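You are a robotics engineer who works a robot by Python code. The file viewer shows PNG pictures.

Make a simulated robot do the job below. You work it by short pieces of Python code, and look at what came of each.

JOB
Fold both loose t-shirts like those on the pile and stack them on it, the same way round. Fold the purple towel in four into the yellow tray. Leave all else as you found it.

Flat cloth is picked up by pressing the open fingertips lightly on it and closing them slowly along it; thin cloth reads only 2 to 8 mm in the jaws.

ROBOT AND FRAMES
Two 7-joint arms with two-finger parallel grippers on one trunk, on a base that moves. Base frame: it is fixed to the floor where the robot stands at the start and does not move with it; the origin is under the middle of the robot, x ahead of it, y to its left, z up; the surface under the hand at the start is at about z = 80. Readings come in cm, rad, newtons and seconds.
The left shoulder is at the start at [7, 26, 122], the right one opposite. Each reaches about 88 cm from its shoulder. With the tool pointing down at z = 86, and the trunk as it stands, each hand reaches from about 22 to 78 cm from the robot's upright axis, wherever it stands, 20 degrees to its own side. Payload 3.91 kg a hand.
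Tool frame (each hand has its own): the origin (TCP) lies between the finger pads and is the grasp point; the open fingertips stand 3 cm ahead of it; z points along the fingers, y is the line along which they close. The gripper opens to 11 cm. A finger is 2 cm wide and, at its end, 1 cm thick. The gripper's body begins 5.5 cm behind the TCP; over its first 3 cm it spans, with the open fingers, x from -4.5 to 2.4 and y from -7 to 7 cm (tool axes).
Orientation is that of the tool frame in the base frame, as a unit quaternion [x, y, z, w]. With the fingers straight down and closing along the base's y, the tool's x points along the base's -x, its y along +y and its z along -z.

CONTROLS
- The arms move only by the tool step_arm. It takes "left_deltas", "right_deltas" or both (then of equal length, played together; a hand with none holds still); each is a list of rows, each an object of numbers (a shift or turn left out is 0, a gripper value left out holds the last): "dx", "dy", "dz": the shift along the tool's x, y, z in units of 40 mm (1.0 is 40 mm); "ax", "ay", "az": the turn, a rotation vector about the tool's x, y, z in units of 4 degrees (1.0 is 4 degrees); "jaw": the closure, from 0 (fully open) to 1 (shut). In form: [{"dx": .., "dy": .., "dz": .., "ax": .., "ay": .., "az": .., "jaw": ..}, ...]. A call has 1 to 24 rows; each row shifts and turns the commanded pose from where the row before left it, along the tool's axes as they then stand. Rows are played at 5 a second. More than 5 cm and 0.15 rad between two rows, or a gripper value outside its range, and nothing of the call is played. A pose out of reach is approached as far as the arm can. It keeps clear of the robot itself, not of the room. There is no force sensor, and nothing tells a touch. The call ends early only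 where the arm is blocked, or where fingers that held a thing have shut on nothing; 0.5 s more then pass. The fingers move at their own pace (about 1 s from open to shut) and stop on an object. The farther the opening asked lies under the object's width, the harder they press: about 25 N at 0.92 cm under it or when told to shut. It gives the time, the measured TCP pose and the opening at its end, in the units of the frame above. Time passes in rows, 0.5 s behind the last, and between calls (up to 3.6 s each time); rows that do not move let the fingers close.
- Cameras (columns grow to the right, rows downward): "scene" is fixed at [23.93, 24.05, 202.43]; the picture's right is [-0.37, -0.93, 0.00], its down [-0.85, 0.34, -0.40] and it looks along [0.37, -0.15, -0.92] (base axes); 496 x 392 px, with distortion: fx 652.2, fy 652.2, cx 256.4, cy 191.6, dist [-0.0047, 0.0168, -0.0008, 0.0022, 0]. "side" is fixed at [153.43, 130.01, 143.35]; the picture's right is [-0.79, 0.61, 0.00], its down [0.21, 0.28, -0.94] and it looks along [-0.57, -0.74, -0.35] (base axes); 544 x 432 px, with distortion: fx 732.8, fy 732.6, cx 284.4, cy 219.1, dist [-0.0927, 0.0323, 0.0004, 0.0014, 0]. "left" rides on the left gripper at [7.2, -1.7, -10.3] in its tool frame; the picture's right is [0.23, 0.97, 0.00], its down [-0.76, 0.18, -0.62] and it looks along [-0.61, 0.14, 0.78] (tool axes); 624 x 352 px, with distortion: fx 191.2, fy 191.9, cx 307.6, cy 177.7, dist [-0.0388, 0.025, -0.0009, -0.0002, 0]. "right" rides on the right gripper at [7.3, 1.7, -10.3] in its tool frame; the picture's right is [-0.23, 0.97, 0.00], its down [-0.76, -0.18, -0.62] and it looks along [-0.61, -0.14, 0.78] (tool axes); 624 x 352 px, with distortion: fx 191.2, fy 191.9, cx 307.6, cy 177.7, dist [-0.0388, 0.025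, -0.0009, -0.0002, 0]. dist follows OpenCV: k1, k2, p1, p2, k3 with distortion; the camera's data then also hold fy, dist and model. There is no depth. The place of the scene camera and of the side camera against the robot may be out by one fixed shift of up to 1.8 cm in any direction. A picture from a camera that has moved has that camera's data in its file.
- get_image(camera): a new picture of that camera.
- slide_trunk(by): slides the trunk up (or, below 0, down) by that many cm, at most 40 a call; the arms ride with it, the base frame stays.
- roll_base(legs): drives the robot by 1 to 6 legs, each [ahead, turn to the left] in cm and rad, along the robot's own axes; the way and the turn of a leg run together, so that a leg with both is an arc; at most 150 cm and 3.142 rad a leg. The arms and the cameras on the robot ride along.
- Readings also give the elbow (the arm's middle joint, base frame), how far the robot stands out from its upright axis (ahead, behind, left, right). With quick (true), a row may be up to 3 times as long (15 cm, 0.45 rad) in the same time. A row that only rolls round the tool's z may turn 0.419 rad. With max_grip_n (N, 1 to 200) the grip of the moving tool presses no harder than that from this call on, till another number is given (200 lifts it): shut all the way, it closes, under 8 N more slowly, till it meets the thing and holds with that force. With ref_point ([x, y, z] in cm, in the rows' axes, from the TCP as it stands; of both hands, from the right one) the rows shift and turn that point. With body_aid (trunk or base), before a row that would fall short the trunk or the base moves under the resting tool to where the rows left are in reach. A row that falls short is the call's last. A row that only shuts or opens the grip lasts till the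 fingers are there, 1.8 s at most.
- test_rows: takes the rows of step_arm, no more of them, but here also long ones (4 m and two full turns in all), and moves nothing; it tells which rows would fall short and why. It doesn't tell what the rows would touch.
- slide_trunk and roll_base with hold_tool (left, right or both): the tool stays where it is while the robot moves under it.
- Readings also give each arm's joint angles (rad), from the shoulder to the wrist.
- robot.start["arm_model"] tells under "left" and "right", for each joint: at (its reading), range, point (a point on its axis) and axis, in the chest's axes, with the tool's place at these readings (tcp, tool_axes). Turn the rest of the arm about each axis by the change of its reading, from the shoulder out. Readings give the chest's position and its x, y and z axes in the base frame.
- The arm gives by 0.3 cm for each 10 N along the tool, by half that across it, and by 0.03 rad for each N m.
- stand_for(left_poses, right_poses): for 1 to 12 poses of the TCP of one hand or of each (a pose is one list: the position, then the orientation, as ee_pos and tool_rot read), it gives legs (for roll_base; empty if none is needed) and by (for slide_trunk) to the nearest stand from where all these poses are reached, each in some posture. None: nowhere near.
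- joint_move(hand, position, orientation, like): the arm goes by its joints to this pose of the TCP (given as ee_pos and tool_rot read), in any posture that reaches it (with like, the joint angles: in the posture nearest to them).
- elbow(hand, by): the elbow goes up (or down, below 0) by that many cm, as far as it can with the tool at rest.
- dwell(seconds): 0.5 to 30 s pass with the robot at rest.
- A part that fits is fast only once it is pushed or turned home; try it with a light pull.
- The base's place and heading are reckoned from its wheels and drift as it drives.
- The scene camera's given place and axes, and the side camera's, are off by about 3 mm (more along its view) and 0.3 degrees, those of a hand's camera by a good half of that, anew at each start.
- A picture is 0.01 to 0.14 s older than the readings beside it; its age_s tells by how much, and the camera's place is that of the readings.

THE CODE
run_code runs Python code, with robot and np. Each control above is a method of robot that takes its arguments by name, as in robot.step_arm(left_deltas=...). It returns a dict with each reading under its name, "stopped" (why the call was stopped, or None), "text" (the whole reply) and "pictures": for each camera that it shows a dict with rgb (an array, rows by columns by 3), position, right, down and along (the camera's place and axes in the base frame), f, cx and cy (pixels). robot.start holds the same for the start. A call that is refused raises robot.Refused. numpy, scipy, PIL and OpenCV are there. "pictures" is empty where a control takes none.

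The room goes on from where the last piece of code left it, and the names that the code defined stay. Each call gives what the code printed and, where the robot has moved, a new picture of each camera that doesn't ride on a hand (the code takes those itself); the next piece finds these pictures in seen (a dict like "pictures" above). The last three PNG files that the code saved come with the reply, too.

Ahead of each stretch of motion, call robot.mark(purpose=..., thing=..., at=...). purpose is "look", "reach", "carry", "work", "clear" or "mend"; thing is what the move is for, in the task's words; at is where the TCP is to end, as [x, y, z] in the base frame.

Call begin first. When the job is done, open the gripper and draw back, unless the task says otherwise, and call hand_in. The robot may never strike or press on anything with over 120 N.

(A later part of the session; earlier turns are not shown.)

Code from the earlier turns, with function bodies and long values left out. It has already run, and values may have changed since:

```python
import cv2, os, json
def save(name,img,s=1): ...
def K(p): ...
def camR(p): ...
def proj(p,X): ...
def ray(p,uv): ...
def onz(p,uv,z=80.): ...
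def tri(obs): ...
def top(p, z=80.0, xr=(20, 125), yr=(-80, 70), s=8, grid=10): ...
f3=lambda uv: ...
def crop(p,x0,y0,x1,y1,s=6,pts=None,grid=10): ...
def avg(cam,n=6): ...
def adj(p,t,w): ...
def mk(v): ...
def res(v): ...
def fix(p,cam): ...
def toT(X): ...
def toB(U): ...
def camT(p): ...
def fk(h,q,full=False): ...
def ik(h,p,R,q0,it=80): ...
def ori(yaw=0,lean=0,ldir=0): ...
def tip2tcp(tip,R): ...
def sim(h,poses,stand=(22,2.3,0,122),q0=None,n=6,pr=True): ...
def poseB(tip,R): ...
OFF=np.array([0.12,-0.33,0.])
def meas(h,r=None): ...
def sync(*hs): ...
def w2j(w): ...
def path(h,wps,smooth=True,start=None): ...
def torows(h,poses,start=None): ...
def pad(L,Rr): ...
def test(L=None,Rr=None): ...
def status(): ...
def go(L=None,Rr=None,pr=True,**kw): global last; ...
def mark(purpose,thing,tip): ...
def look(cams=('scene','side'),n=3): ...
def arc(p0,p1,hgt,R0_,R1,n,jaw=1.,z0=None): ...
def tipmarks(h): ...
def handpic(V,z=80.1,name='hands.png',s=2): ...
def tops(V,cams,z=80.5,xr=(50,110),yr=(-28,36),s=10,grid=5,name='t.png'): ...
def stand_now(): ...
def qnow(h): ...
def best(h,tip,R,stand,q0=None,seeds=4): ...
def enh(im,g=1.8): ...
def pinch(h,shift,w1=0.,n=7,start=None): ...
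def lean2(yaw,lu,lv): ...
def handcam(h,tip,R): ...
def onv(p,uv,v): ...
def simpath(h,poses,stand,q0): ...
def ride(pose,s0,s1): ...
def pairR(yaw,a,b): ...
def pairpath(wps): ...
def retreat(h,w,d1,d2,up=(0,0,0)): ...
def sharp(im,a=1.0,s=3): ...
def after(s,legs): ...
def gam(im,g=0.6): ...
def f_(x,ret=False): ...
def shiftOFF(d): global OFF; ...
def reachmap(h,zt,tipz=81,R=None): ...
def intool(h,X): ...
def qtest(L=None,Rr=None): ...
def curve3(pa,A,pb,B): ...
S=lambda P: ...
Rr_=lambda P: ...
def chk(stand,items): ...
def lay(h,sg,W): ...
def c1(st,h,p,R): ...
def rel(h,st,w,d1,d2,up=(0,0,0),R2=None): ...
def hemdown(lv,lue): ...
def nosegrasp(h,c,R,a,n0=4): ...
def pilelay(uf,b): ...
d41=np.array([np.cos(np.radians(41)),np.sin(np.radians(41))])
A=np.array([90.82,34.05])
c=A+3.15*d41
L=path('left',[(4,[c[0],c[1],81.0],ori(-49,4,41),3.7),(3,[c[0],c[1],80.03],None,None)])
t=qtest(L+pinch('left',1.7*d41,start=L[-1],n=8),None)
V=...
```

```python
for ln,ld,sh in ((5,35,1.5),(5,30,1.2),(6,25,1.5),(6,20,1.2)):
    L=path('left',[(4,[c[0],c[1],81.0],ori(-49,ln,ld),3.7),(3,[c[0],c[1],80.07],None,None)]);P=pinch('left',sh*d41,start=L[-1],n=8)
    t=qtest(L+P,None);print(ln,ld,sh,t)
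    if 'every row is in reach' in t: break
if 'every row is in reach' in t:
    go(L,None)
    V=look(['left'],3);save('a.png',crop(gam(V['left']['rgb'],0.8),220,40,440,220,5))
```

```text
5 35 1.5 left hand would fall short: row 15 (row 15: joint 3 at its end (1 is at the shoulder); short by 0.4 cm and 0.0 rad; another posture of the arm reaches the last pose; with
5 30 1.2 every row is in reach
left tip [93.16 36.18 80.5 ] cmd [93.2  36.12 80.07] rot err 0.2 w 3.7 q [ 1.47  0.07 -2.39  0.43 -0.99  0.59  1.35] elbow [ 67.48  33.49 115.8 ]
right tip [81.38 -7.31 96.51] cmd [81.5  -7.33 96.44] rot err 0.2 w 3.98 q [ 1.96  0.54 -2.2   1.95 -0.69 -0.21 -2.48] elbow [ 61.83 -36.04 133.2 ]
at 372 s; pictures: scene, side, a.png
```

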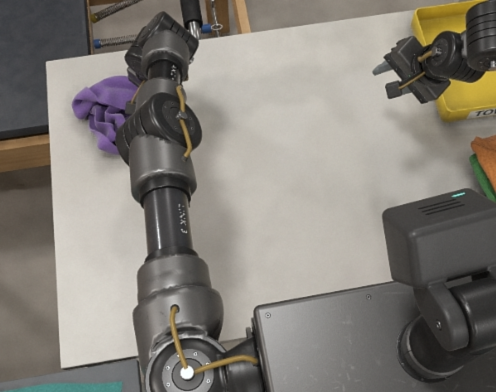

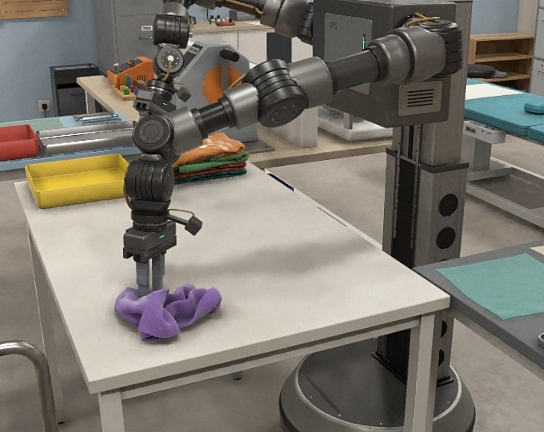

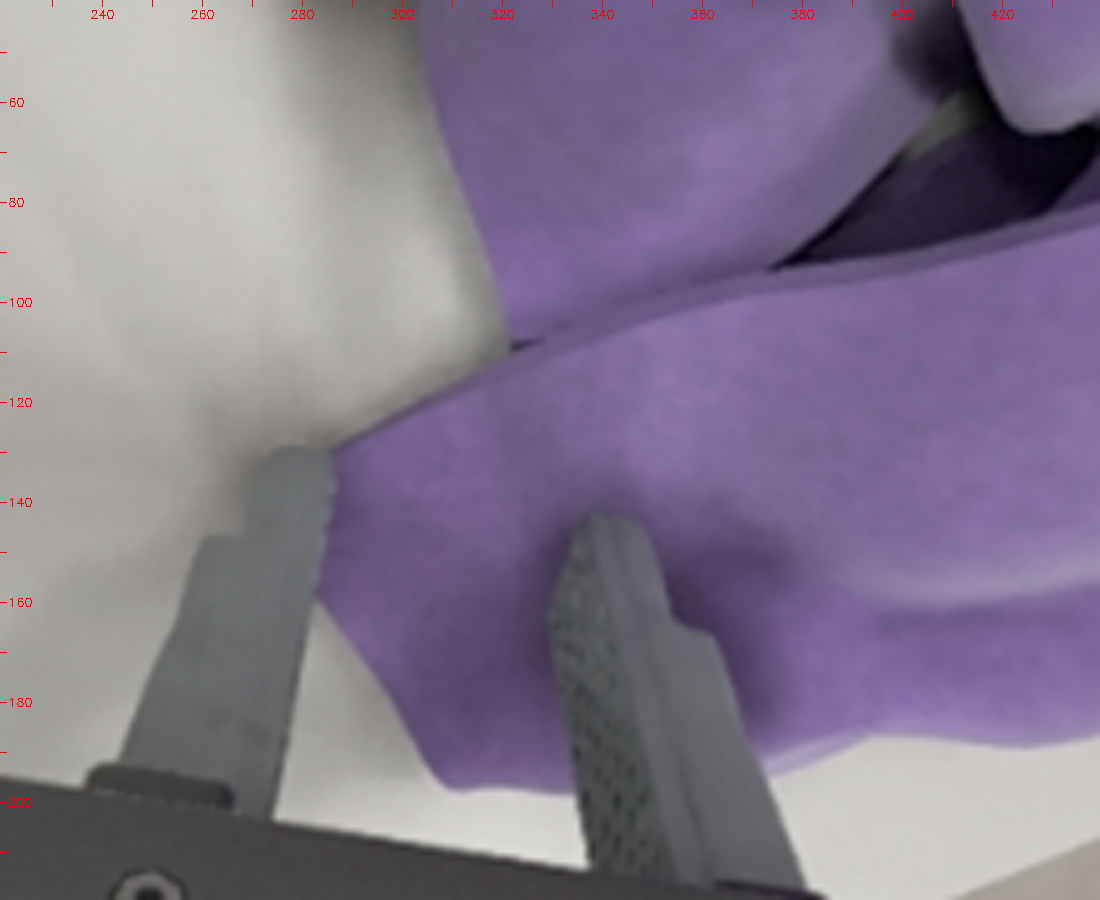

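```python
P2=[(p+[0,0,0.13],R,j) for p,R,j in P]
go(P2,None)
V=look(['left'],3);save('a.png',crop(gam(V['left']['rgb'],0.8),220,40,440,220,5))
```

```text
left tip [94.07 36.93 80.46] cmd [94.1 36.9 80.2] rot err 0.1 w 0.0 q [ 1.44  0.03 -2.55  0.34 -0.9   0.74  1.42] elbow [ 67.28  32.53 114.6 ]
right tip [81.41 -7.31 96.49] cmd [81.5  -7.33 96.44] rot err 0.2 w 3.98 q [ 1.96  0.54 -2.2   1.95 -0.69 -0.21 -2.48] elbow [ 61.83 -36.04 133.2 ]
at 375 s; pictures: scene, side, a.png
```

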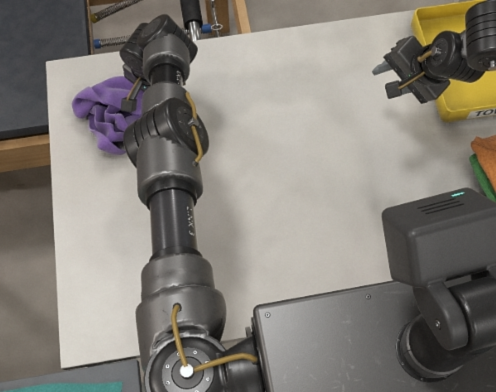

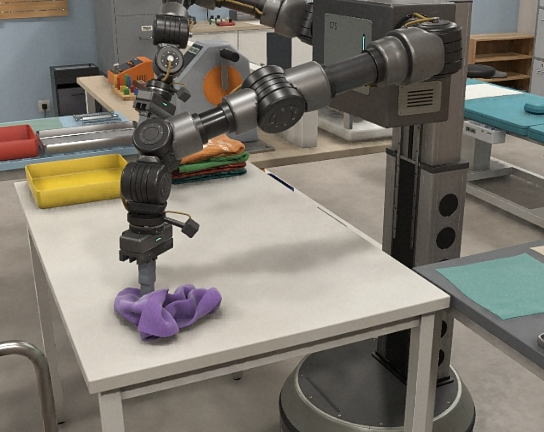

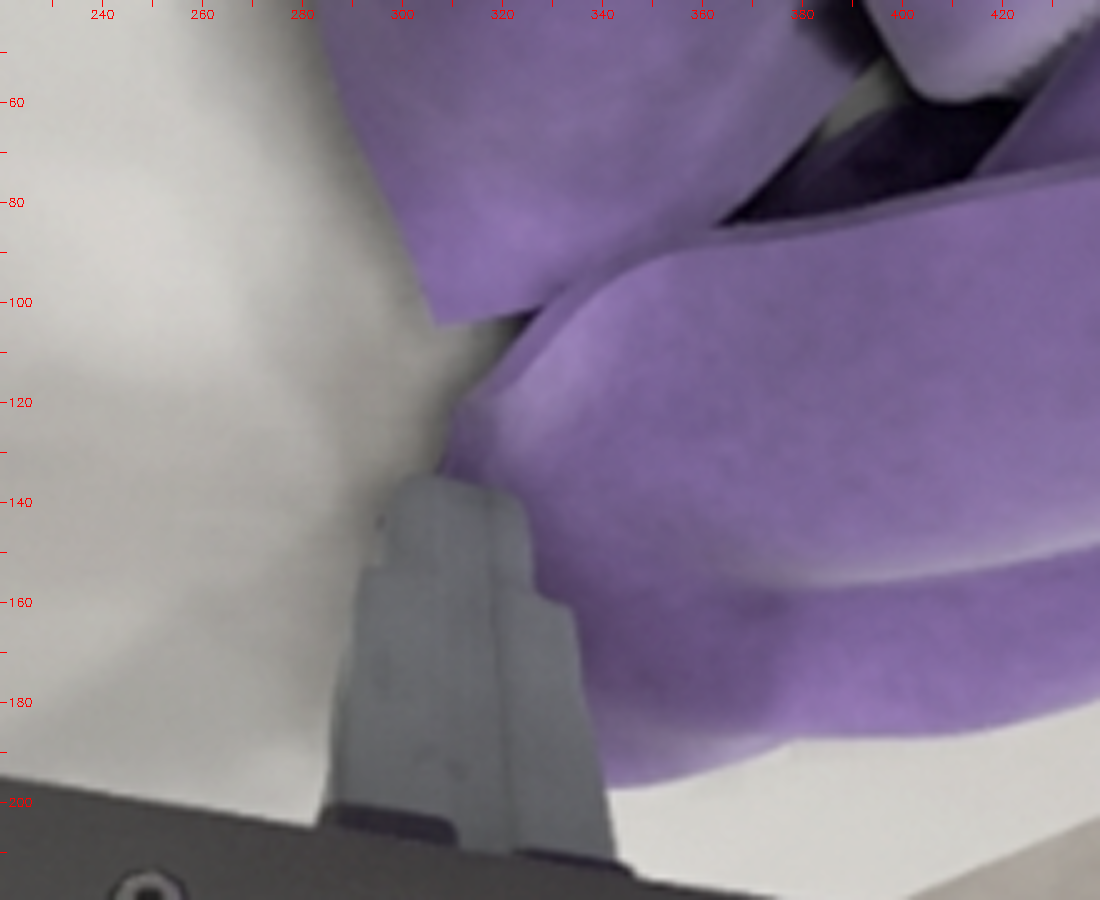

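```python
L=path('left',[(3,[93.2,35.6,80.2],ori(-49,3,35),None),(9,[86,23,80.2],ori(-42,0,0),None),(2,[86,23,81.3],None,None),(4,[88,25.5,84],None,4.2)])
t=qtest(L,None);print(t)
if 'every row is in reach' in t:
    mark('mend','purple towel',[86,23,80.2]);go(L,None)
    V=look(['scene','side','left'],6);handpic(V,80.3,'a.png');save('b.png',crop(gam(V['side']['rgb'],0.8),105,235,245,350,8))
    tops(V,['scene','left'],z=80.6,xr=(74,106),yr=(16,56),s=20,grid=2,name='c.png')
```

```text
every row is in reach
left tip [88.02 25.54 84.09] cmd [88.  25.5 84. ] rot err 0.3 w 4.24 q [ 1.54  0.1  -1.97  0.79 -1.25  0.26  1.58] elbow [ 67.88  33.98 119.7 ]
right tip [81.48 -7.29 96.47] cmd [81.5  -7.33 96.44] rot err 0.2 w 3.98 q [ 1.96  0.54 -2.2   1.95 -0.69 -0.21 -2.48] elbow [ 61.83 -36.04 133.2 ]
at 379 s; pictures: scene, side, a.png, b.png, c.png
```

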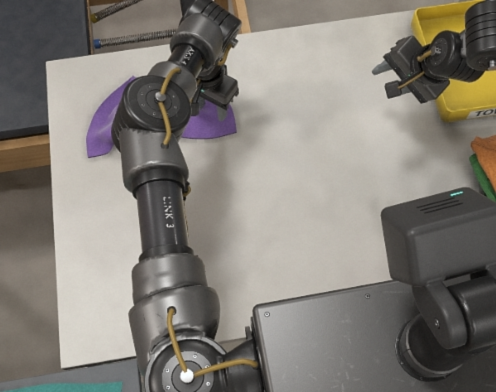

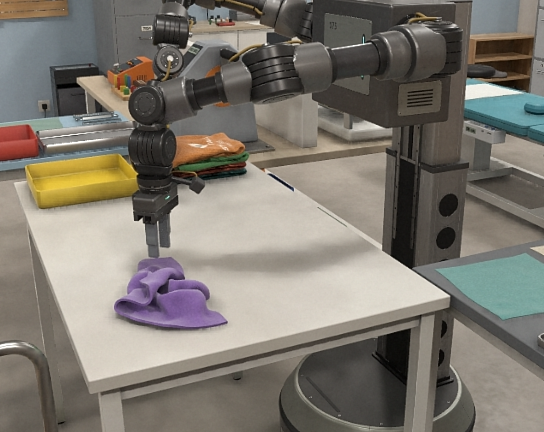

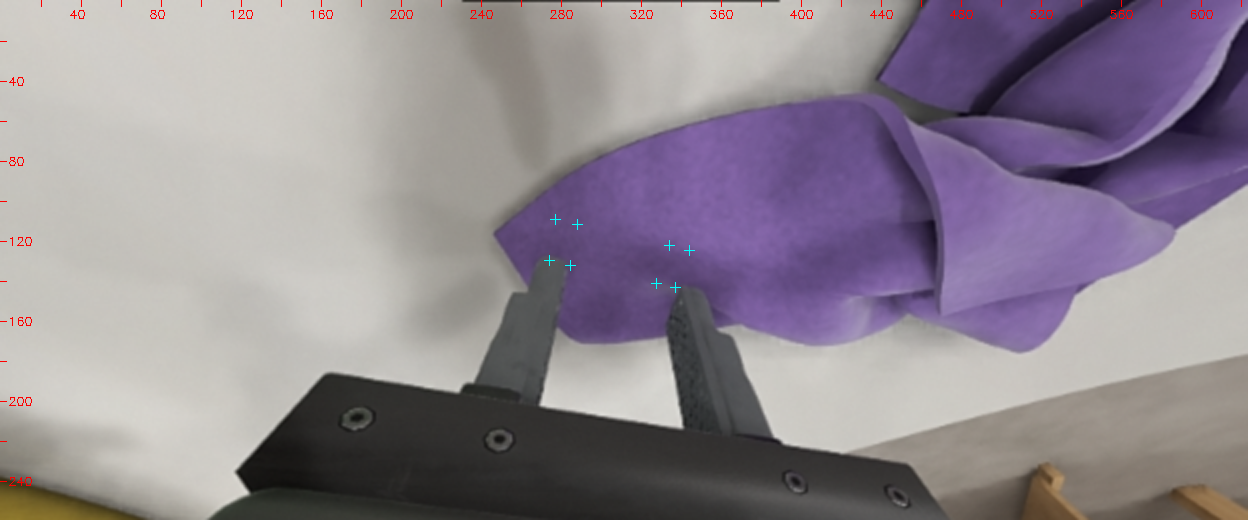

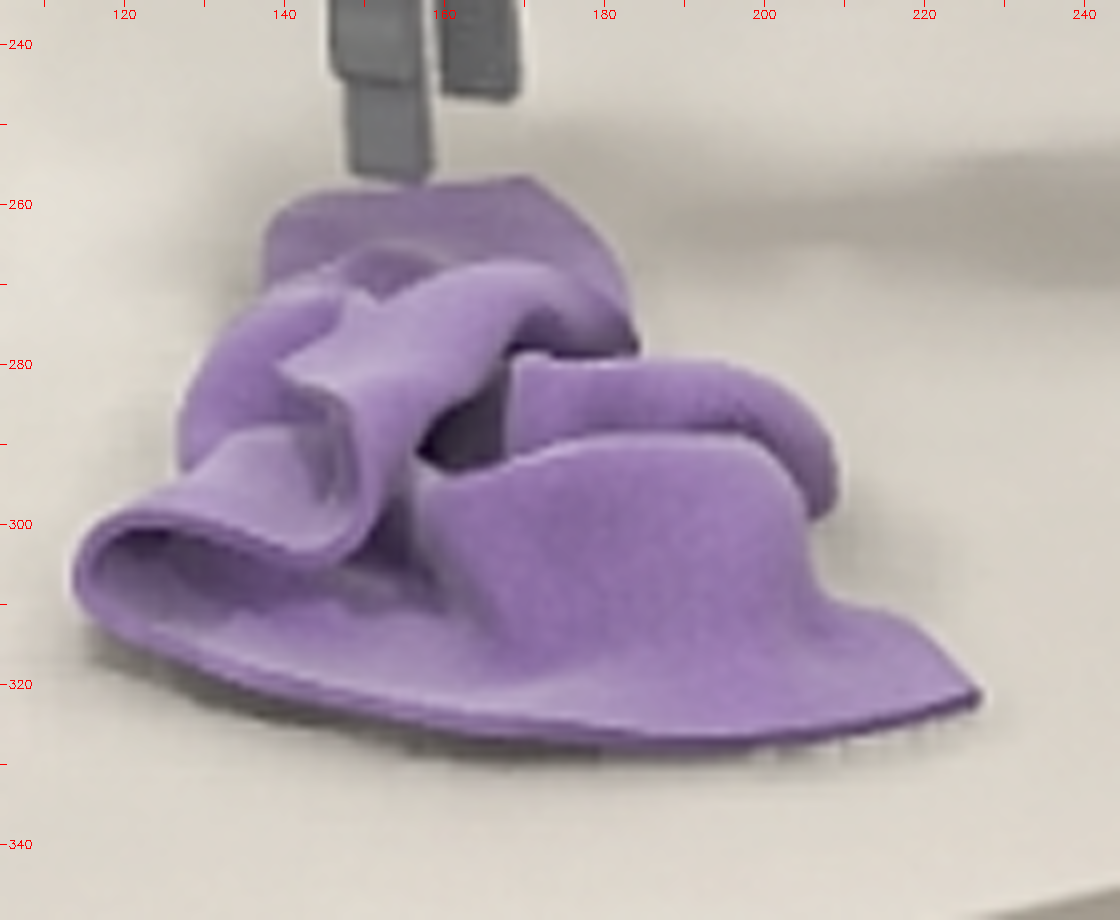

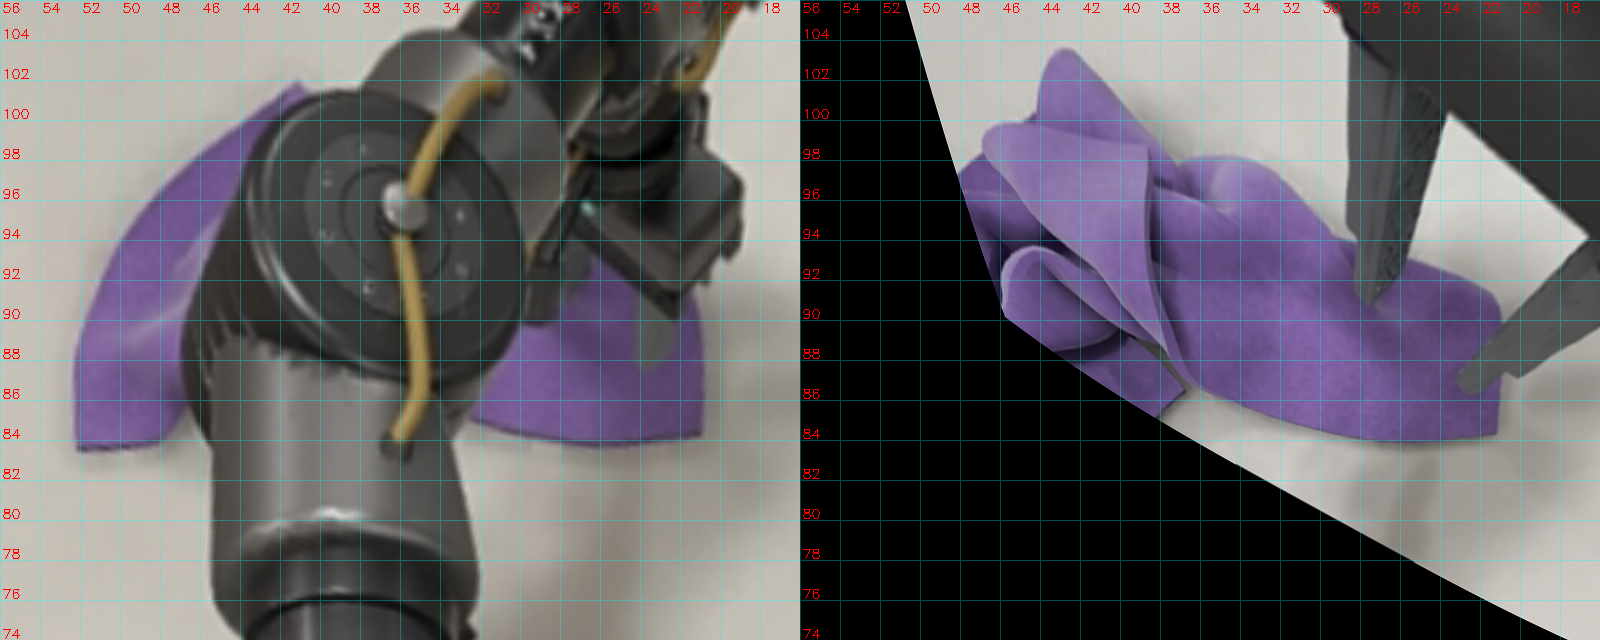

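```python
V=look(['scene','side','left'],10)
print('A',tri([(V['side'],(170.5,256.5)),(V['left'],(246.5,117))]))
print('B',tri([(V['side'],(139.5,281)),(V['left'],(470,157))]),tri([(V['side'],(148,270.5)),(V['left'],(470,157))]))
print('tip',tri([(V['side'],(139.5,281)),(V['left'],(587,115))]),tri([(V['side'],(147,303)),(V['left'],(587,115))]))
print('D',tri([(V['side'],(227,322)),(V['scene'],(87.5,157))]))
print('C',onz(V['left'],(438,38),80.3))
save('a.png',crop(gam(V['left']['rgb'],0.8),400,0,624,190,6))
pts=[]
for X,r in curve3(V['left'],[(247,117),(300,78),(360,57),(425,47),(443,54),(457,80),(468,110),(470,157)],V['side'],[(170.5,256.5),(180,265),(184,277),(178,272),(170,267.5),(160,268.5),(152,272),(148,270.5)]): print(np.round(X,1),round(r,2))
```

```text
A (array([84.56, 20.95, 80.25]), array([0.13, 0.13]))
B (array([95.35, 36.85, 83.71]), array([0.05, 0.05])) (array([93.55, 35.99, 85.23]), array([0.23, 0.23]))
tip (array([95.28, 41.89, 85.31]), array([1.3, 1.3])) (array([96.07, 44.43, 82.86]), array([0.07, 0.07]))
D (array([83.92, 52.26, 80.13]), array([0.07, 0.07]))
C [[86.52 36.9  80.3 ]]
[85.  19.6 77.2] 0.04
[84.1 26.8 79.6] 0.02
[85.1 31.6 80.3] 0.24
[86.2 35.3 82.1] 0.18
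[86.6 35.7 83.3] 0.0
[87.6 35.3 85.4] 0.02
[90.1 36.  85. ] 0.02
[93.5 36.  85.2] 0.5
at 379 s; pictures: a.png
```

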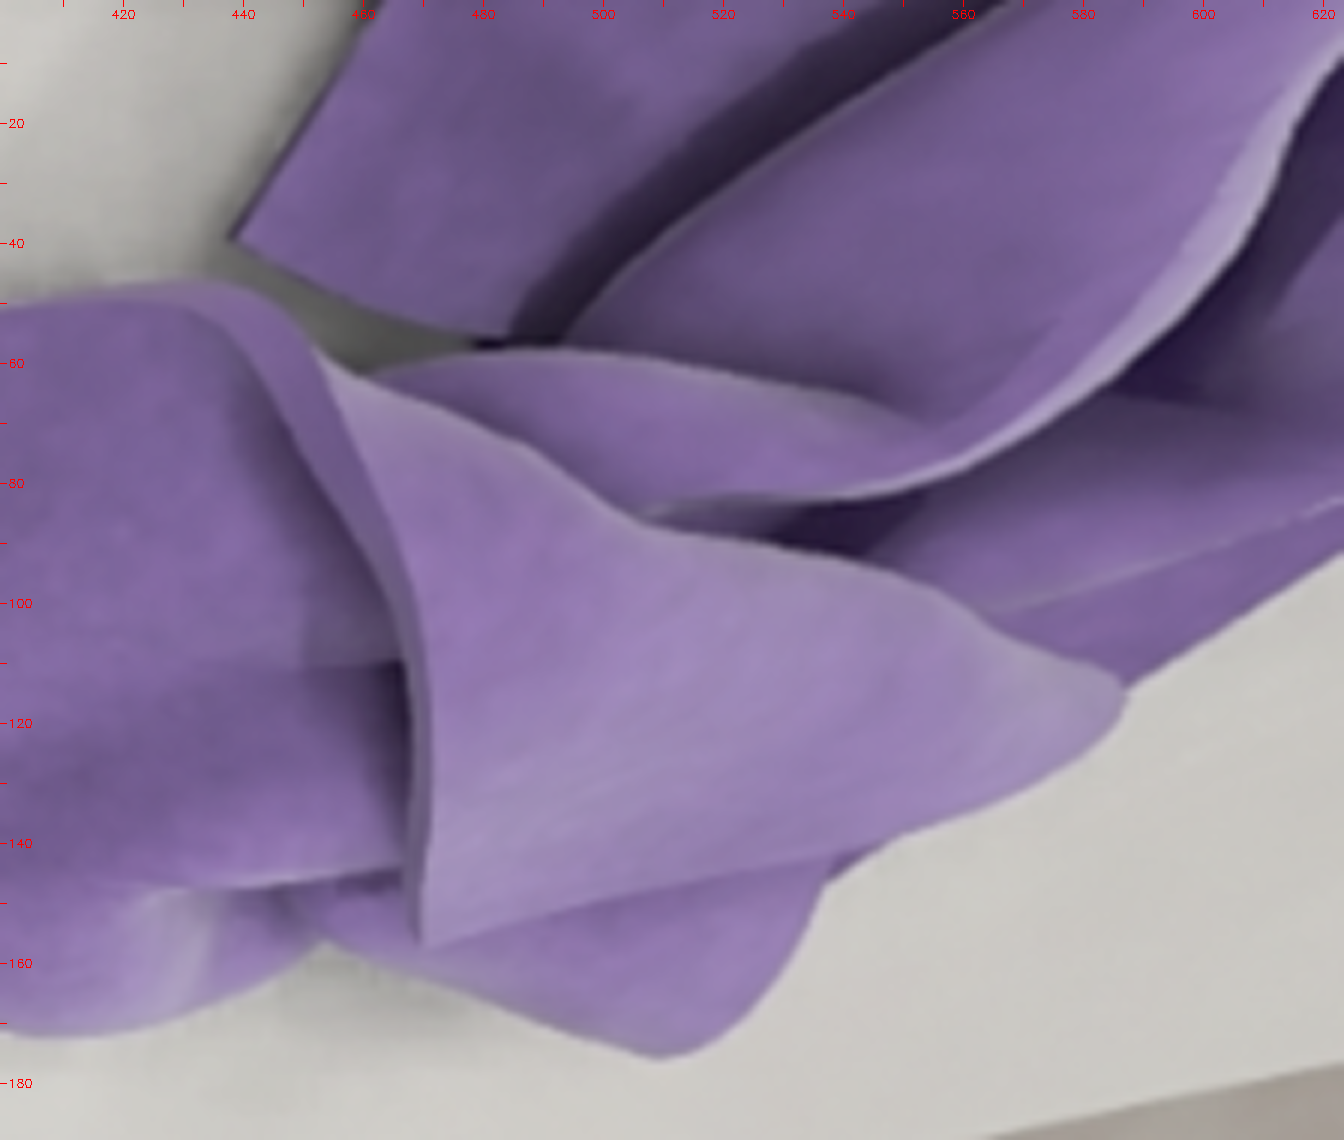

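```python
L=path('left',[(7,[86.9,22.5,81.4],ori(-92),3.4),(3,[86.9,22.5,80.05],None,None)])
t=qtest(L,None);print(t)
if 'every row is in reach' in t:
    mark('reach','purple towel',[88.5,22.5,80.1]);go(L,None)
    V=look(['left'],3);save('a.png',crop(gam(V['left']['rgb'],0.8),220,20,440,200,5))
```

```text
every row is in reach
left tip [86.89 22.55 80.38] cmd [86.9  22.5  80.05] rot err 0.0 w 3.34 q [ 1.53  0.02 -2.16  0.83 -1.08  0.35  0.88] elbow [ 67.78  31.61 118.8 ]
right tip [81.39 -7.28 96.52] cmd [81.5  -7.33 96.44] rot err 0.2 w 3.98 q [ 1.96  0.54 -2.2   1.95 -0.69 -0.21 -2.48] elbow [ 61.81 -35.94 133.2 ]
at 381 s; pictures: scene, side, a.png
```

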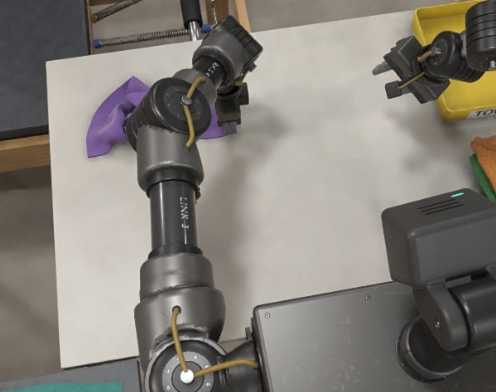

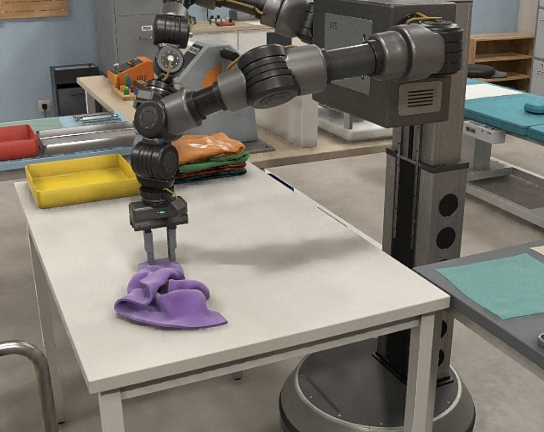

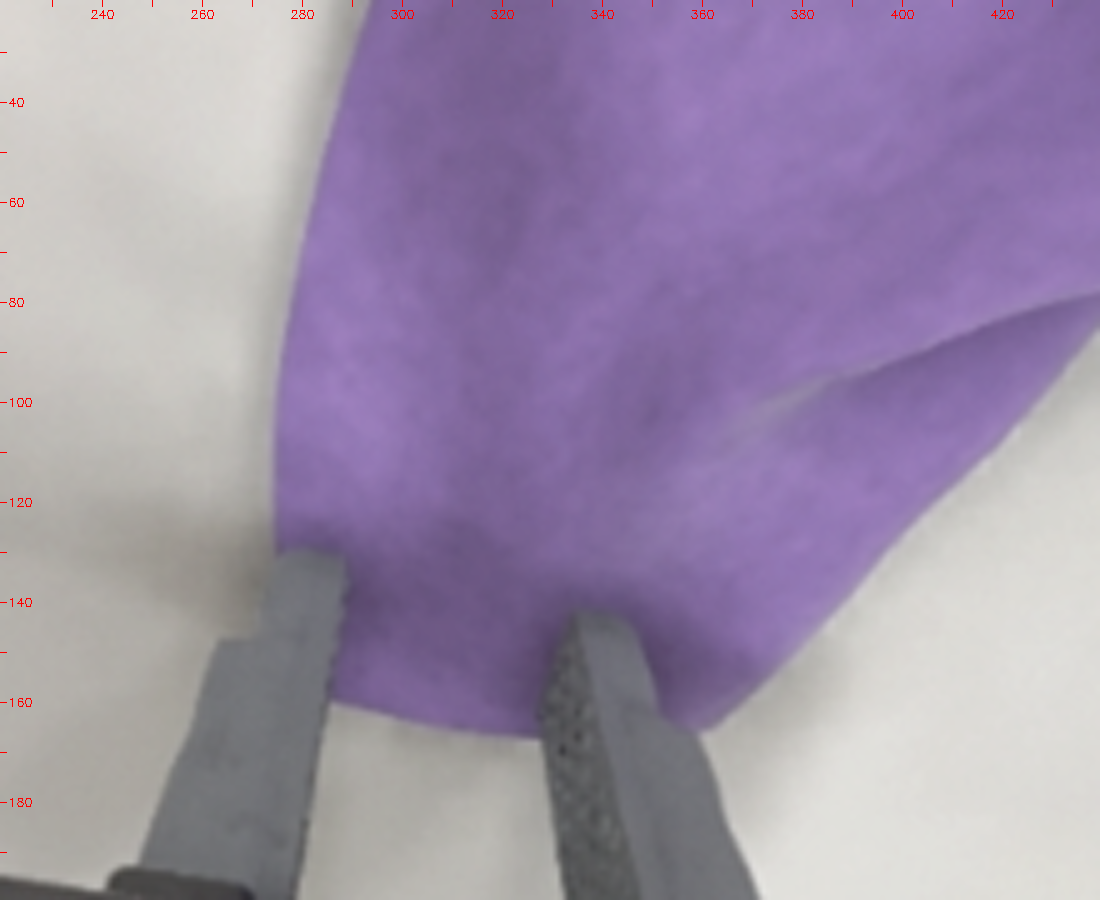

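```python
P=pinch('left',(1.3,0),n=9)
go(P,None)
V=look(['left'],3);save('a.png',crop(gam(V['left']['rgb'],0.8),220,20,440,200,5))
```

```text
left tip [88.05 22.5  80.38] cmd [88.2  22.5  80.05] rot err 0.4 w 0.44 q [ 1.52 -0.02 -2.21  0.72 -1.08  0.43  0.83] elbow [ 67.63  29.94 118.1 ]
right tip [81.39 -7.31 96.51] cmd [81.5  -7.33 96.44] rot err 0.2 w 3.98 q [ 1.96  0.54 -2.2   1.95 -0.69 -0.21 -2.48] elbow [ 61.81 -35.94 133.2 ]
at 384 s; pictures: scene, side, a.png
```

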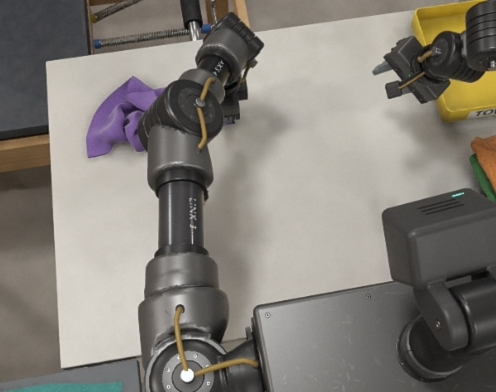

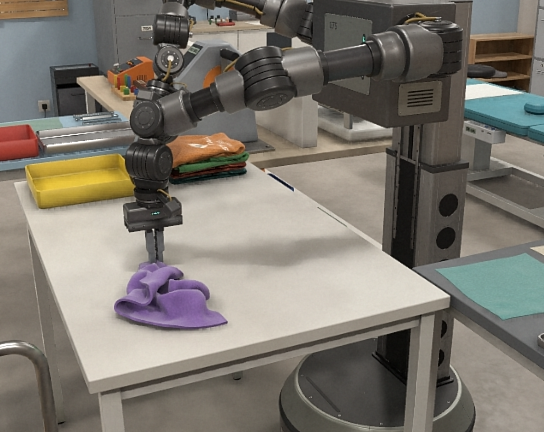

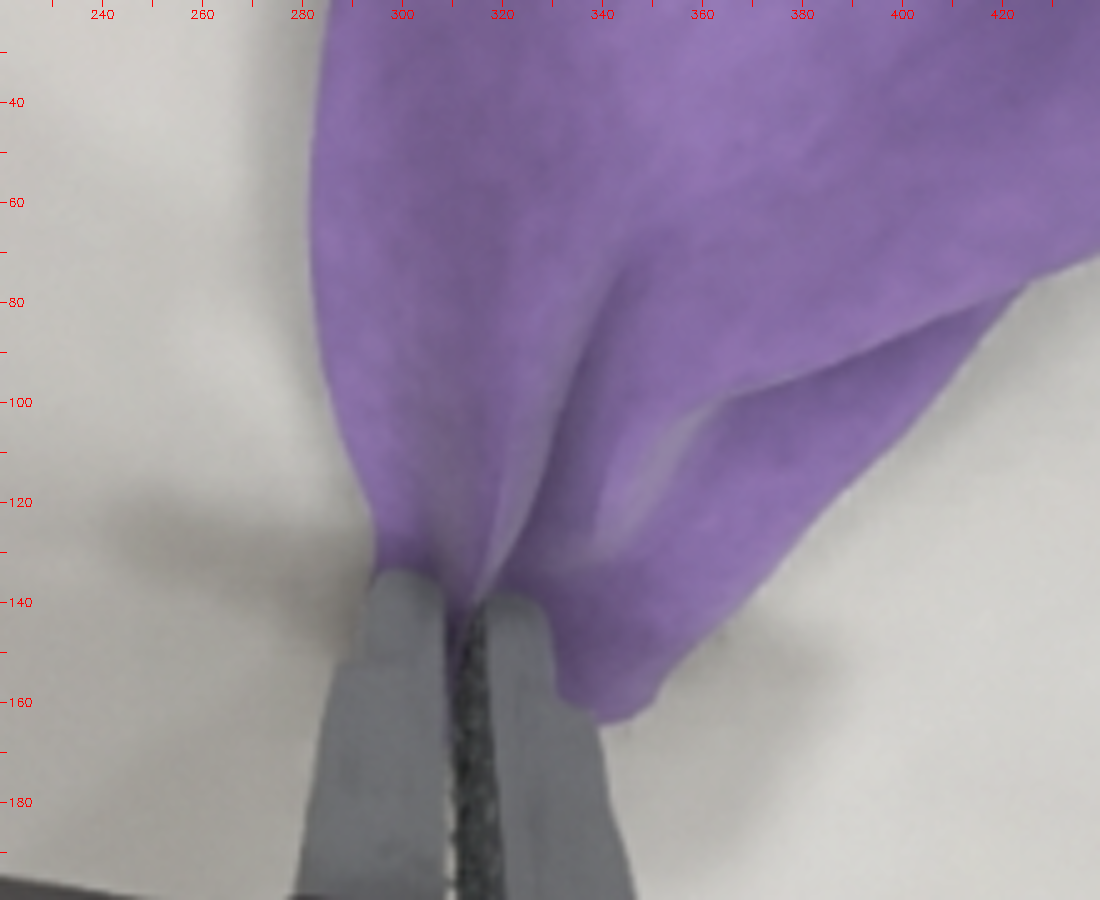

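```python
L=path('left',[(4,[86.5,21.5,86],ori(-110),None),(10,[79,19,106],lean2(-190,3,0),None),(11,[68,16,130],lean2(-270,3,0),None)])
Rr=path('right',[(25,[68,-14,110],lean2(-90,3,40),3.5)])
t=qtest(L,Rr);print(t)
if 'every row is in reach' in t:
    mark('carry','purple towel',[68,16,130]);go(L,Rr);robot.dwell(seconds=1.5)
    V=look(['scene','side','left','right'],4)
    save('a.png',V['scene']['rgb'],2);save('b.png',crop(gam(V['side']['rgb'],0.8),150,0,330,240,4))
    save('c.png',np.vstack([V['left']['rgb'],V['right']['rgb']]),1.8)
```

```text
every row is in reach
left tip [ 68.03  16.06 130.06] cmd [ 68.  16. 130.] rot err 0.2 w 0.42 q [ 2.72  0.05 -2.15  1.54 -1.15  1.1  -1.75] elbow [ 47.13  32.5  155.9 ]
right tip [ 67.93 -13.96 110.04] cmd [ 68. -14. 110.] rot err 0.3 w 3.38 q [ 2.2   1.05 -2.05  2.11 -0.77  0.55 -1.84] elbow [ 47.78 -50.2  133.5 ]
at 396 s; pictures: scene, side, a.png, b.png, c.png
```

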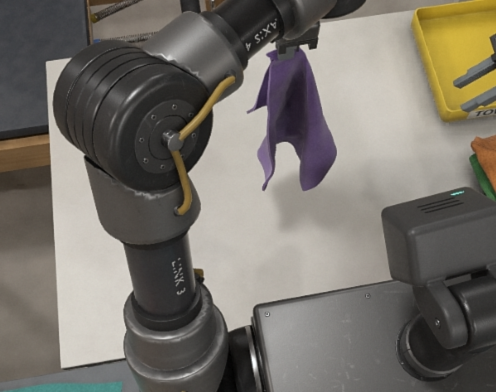

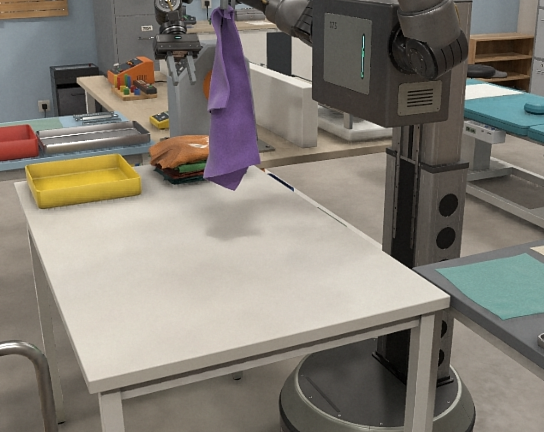

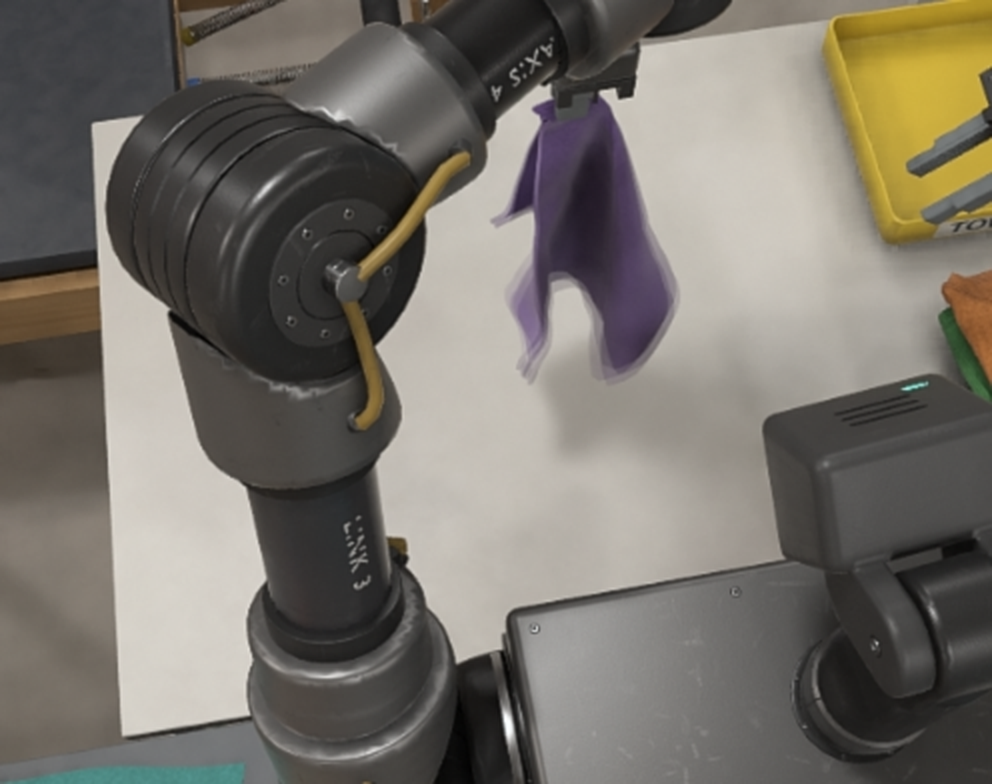

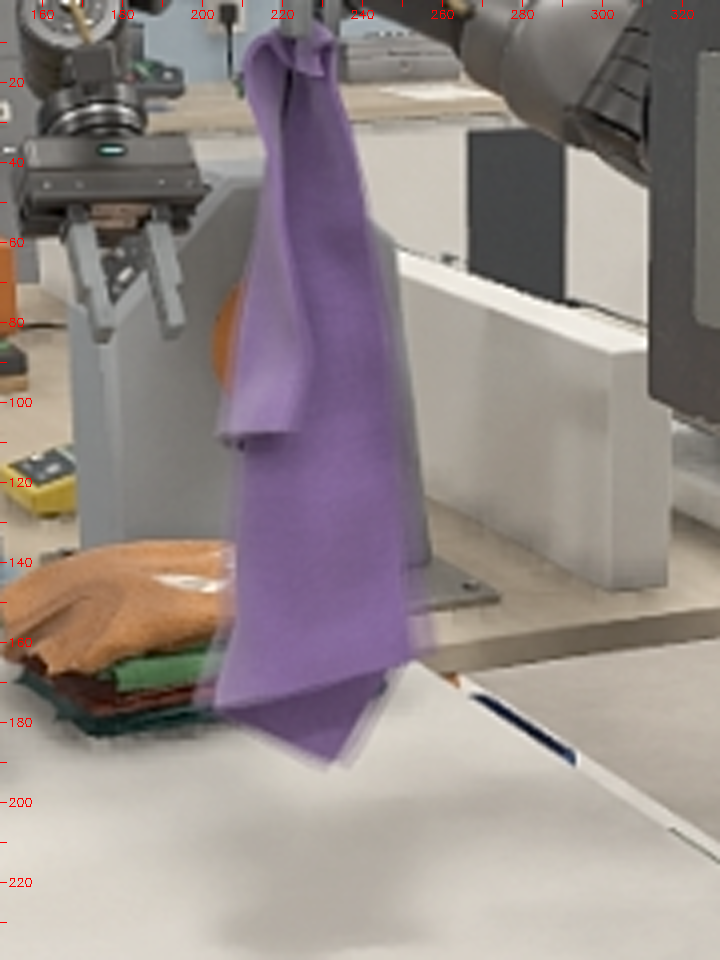

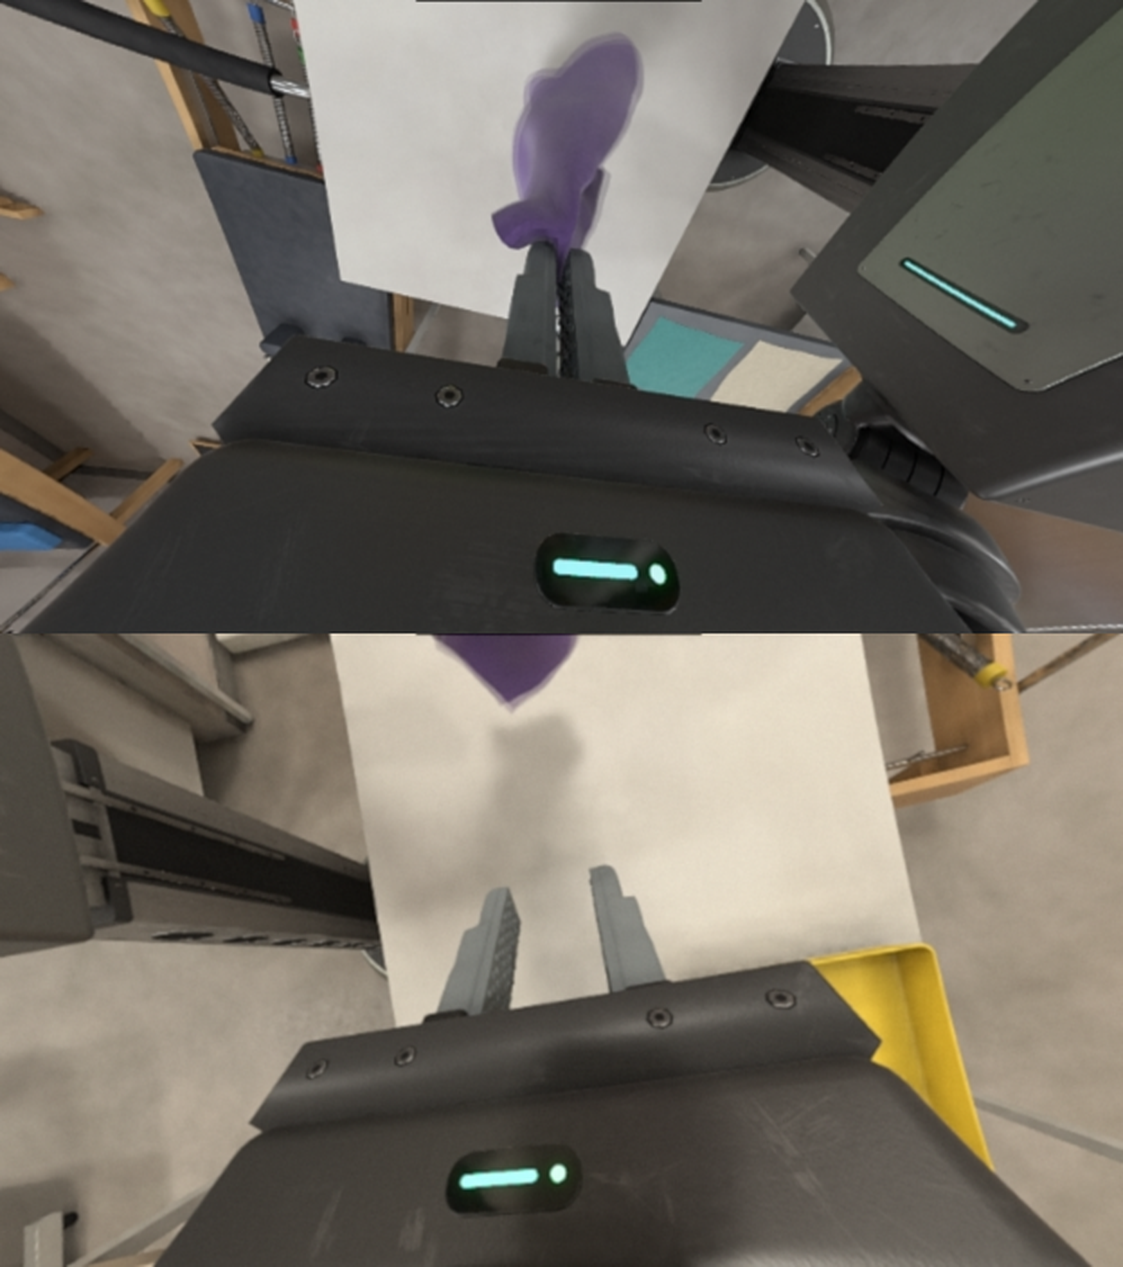

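```python
robot.dwell(seconds=3)
V=look(['scene','side','left','right'],4)
save('a.png',crop(gam(V['scene']['rgb'],0.7),230,30,350,200,6));save('b.png',crop(gam(V['side']['rgb'],0.8),180,0,280,200,6))
save('c.png',crop(gam(V['left']['rgb'],0.7),250,0,380,170,6))
```

```text
at 402 s; pictures: scene, side, a.png, b.png, c.png
```

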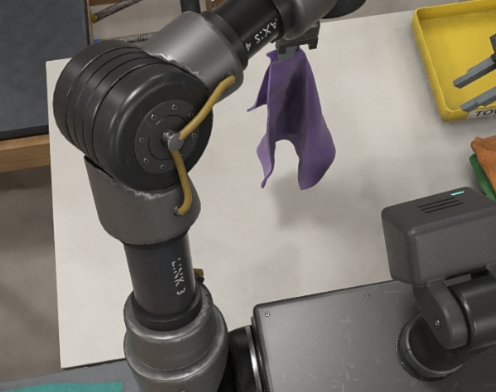

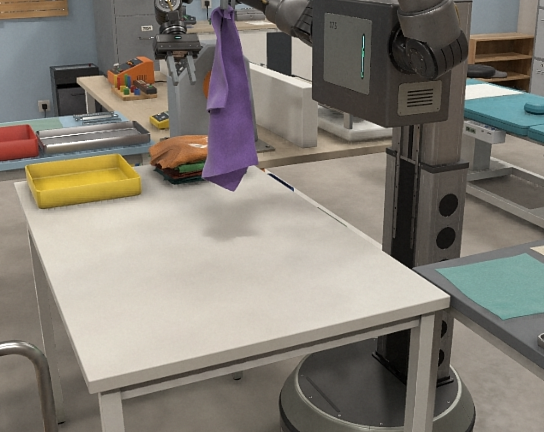

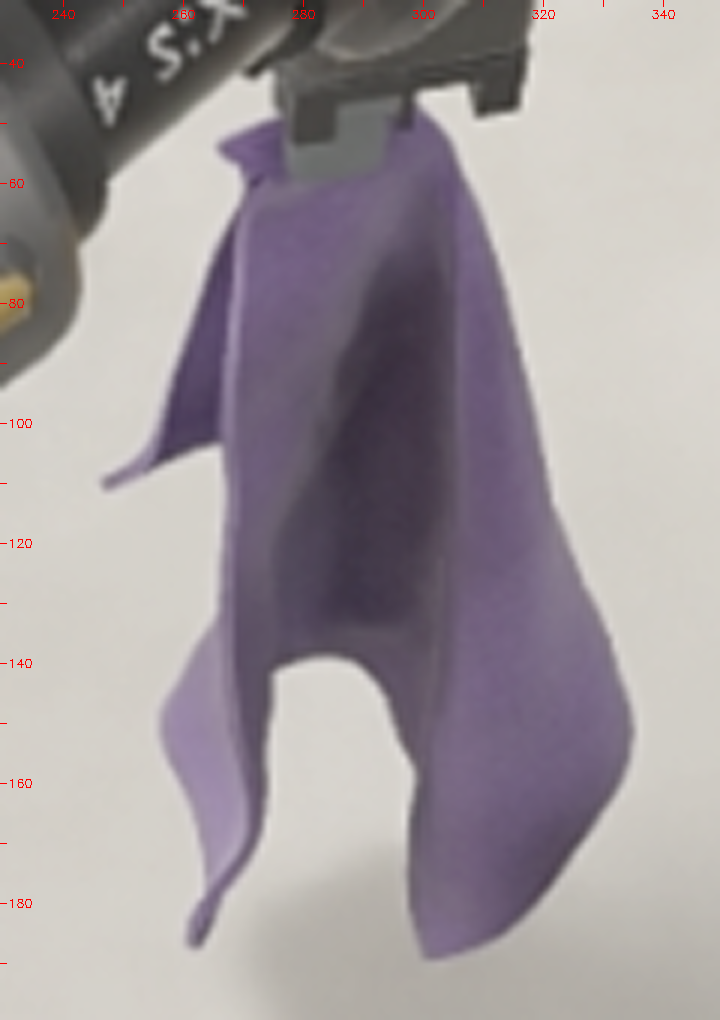

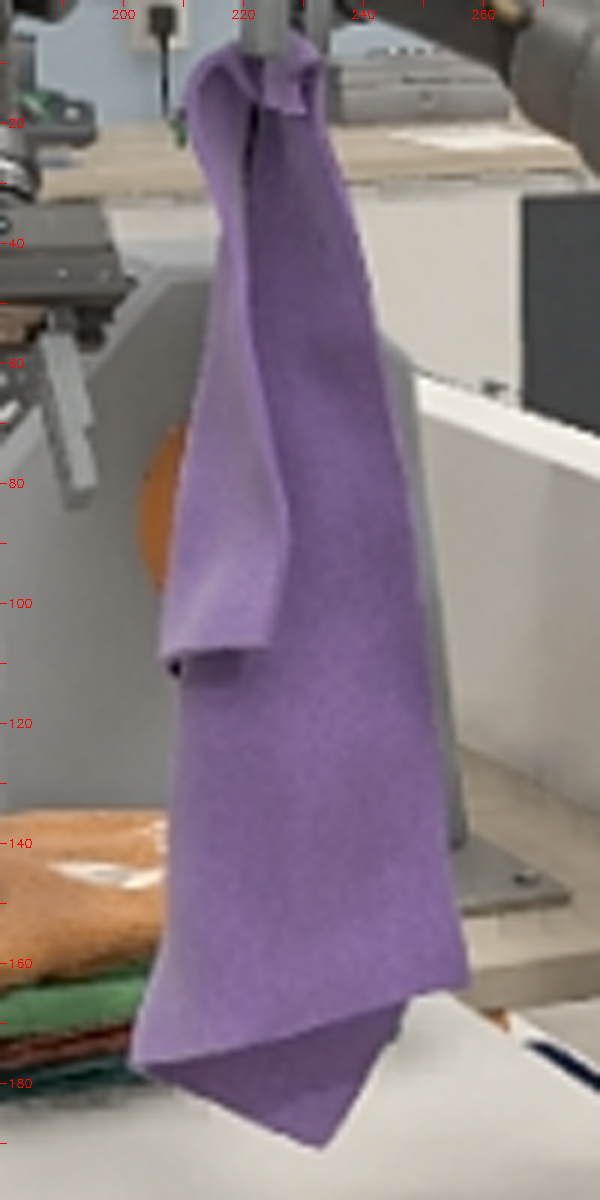

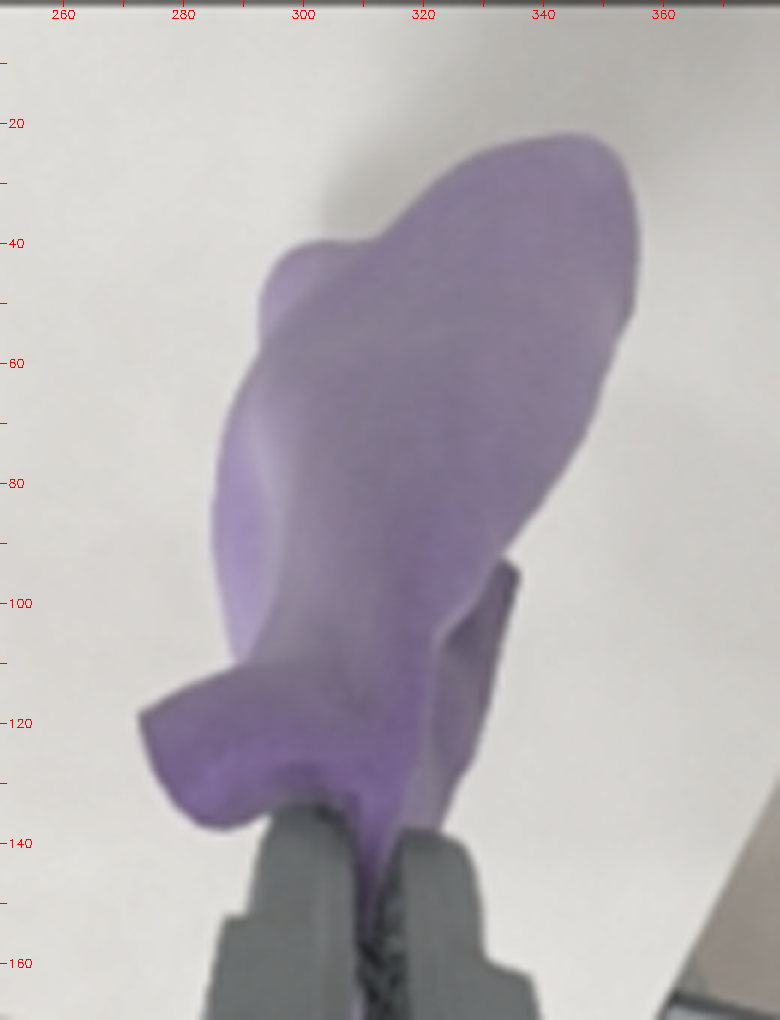

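```python
for nm,a,b in (('B',(246.5,110.5),(224,107)),('B2',(246.5,110.5),(206,108.5)),('Bfold',(255,106),(206,108.5)),('C',(262,187.5),(257.5,164.5)),('D',(301,189.5),(233,191)),('bulge',(256,150),(201,176)),('A',(266,54),(229,18))):
    X,r=tri([(V['scene'],a),(V['side'],b)]);print(nm,np.round(X,1),r)
print('edge');
for X,r in curve3(V['side'],[(224,107),(226.5,95),(227,85),(224,70),(221,50),(221,25)],V['scene'],[(246.5,110.5),(255,105),(258,92),(263,77),(270,62)]): print(np.round(X,1),round(r,2))
```

```text
B [ 71.5  20.4 110.8] [0.06 0.06]
B2 [ 73.7  19.7 109.9] [1.6 1.6]
Bfold [ 73.8  18.4 109.9] [1.07 1.07]
C [63.7 19.1 97.3] [0.07 0.07]
D [66.  11.1 89. ] [0.45 0.45]
bulge [74.3 17.9 94.9] [2.03 2.03]
A [ 69.2  18.  128.4] [0.14 0.14]
edge
[ 71.5  20.3 110.9] 0.02
[ 70.6  19.6 113.1] 0.02
[ 70.3  19.2 115.1] 0.02
[ 70.7  18.6 118.1] 0.02
[ 70.9  17.6 122. ] 0.02
[ 70.   17.1 126.5] 1.28
at 402 s; pictures: none, as the robot has not moved
```

```python
import inspect
print(status())
print(stand_now())
```

```text
left tip [ 68.03  16.06 130.06] cmd [ 68.  16. 130.] rot err 0.2 w 0.42 q [ 2.72  0.05 -2.15  1.54 -1.15  1.1  -1.75] elbow [ 47.13  32.5  155.9 ]
right tip [ 67.93 -13.96 110.04] cmd [ 68. -14. 110.] rot err 0.3 w 3.38 q [ 2.2   1.05 -2.05  2.11 -0.77  0.55 -1.84] elbow [ 47.78 -50.2  133.5 ]
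None
(np.float64(22.17457027718144), np.float64(8.70387009606441), np.float64(-0.1336154051604336), np.float64(122.06))
at 402 s; pictures: none, as the robot has not moved
```

```python
V=look(('scene','side','left','right'),3)
save('a.png',np.hstack([cv2.resize(V['scene']['rgb'],(992,784)),cv2.resize(V['side']['rgb'],(987,784))]))
save('b.png',np.vstack([V['left']['rgb'],V['right']['rgb']]),2)
P={'A':(68,16,130),'B':(71.5,20.4,110.8),'C':(63.7,19.1,97.3),'D':(66,11.1,89)}
for c in V: print(c,np.round(proj(V[c],np.array(list(P.values()),float))).tolist(), np.round(V[c]['position'],1))
pa=proj(V['side'],np.array(list(P.values()),float))
x0,y0=int(pa[:,0].min()-50),int(pa[:,1].min()-30);x1,y1=int(pa[:,0].max()+50),int(pa[:,1].max()+20)
save('c.png',crop(gam(V['side']['rgb'],0.7),max(x0,0),max(y0,0),x1,y1,4,pa))
```

```text
scene [[283.0, 53.0], [247.0, 110.0], [262.0, 187.0], [302.0, 187.0]] [ 18.6  28.  201.5]
side [[230.0, 8.0], [224.0, 107.0], [258.0, 165.0], [235.0, 192.0]] [123.1 158.8 142.4]
left [[309.0, 147.0], [288.0, 109.0], [331.0, 92.0], [330.0, 46.0]] [ 69.1   8.8 143.2]
right [[-10000.0, -10000.0], [-10000.0, -10000.0], [246.0, -45.0], [283.0, 42.0]] [ 69.  -17.1 125. ]
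at 402 s; pictures: a.png, b.png, c.png
```

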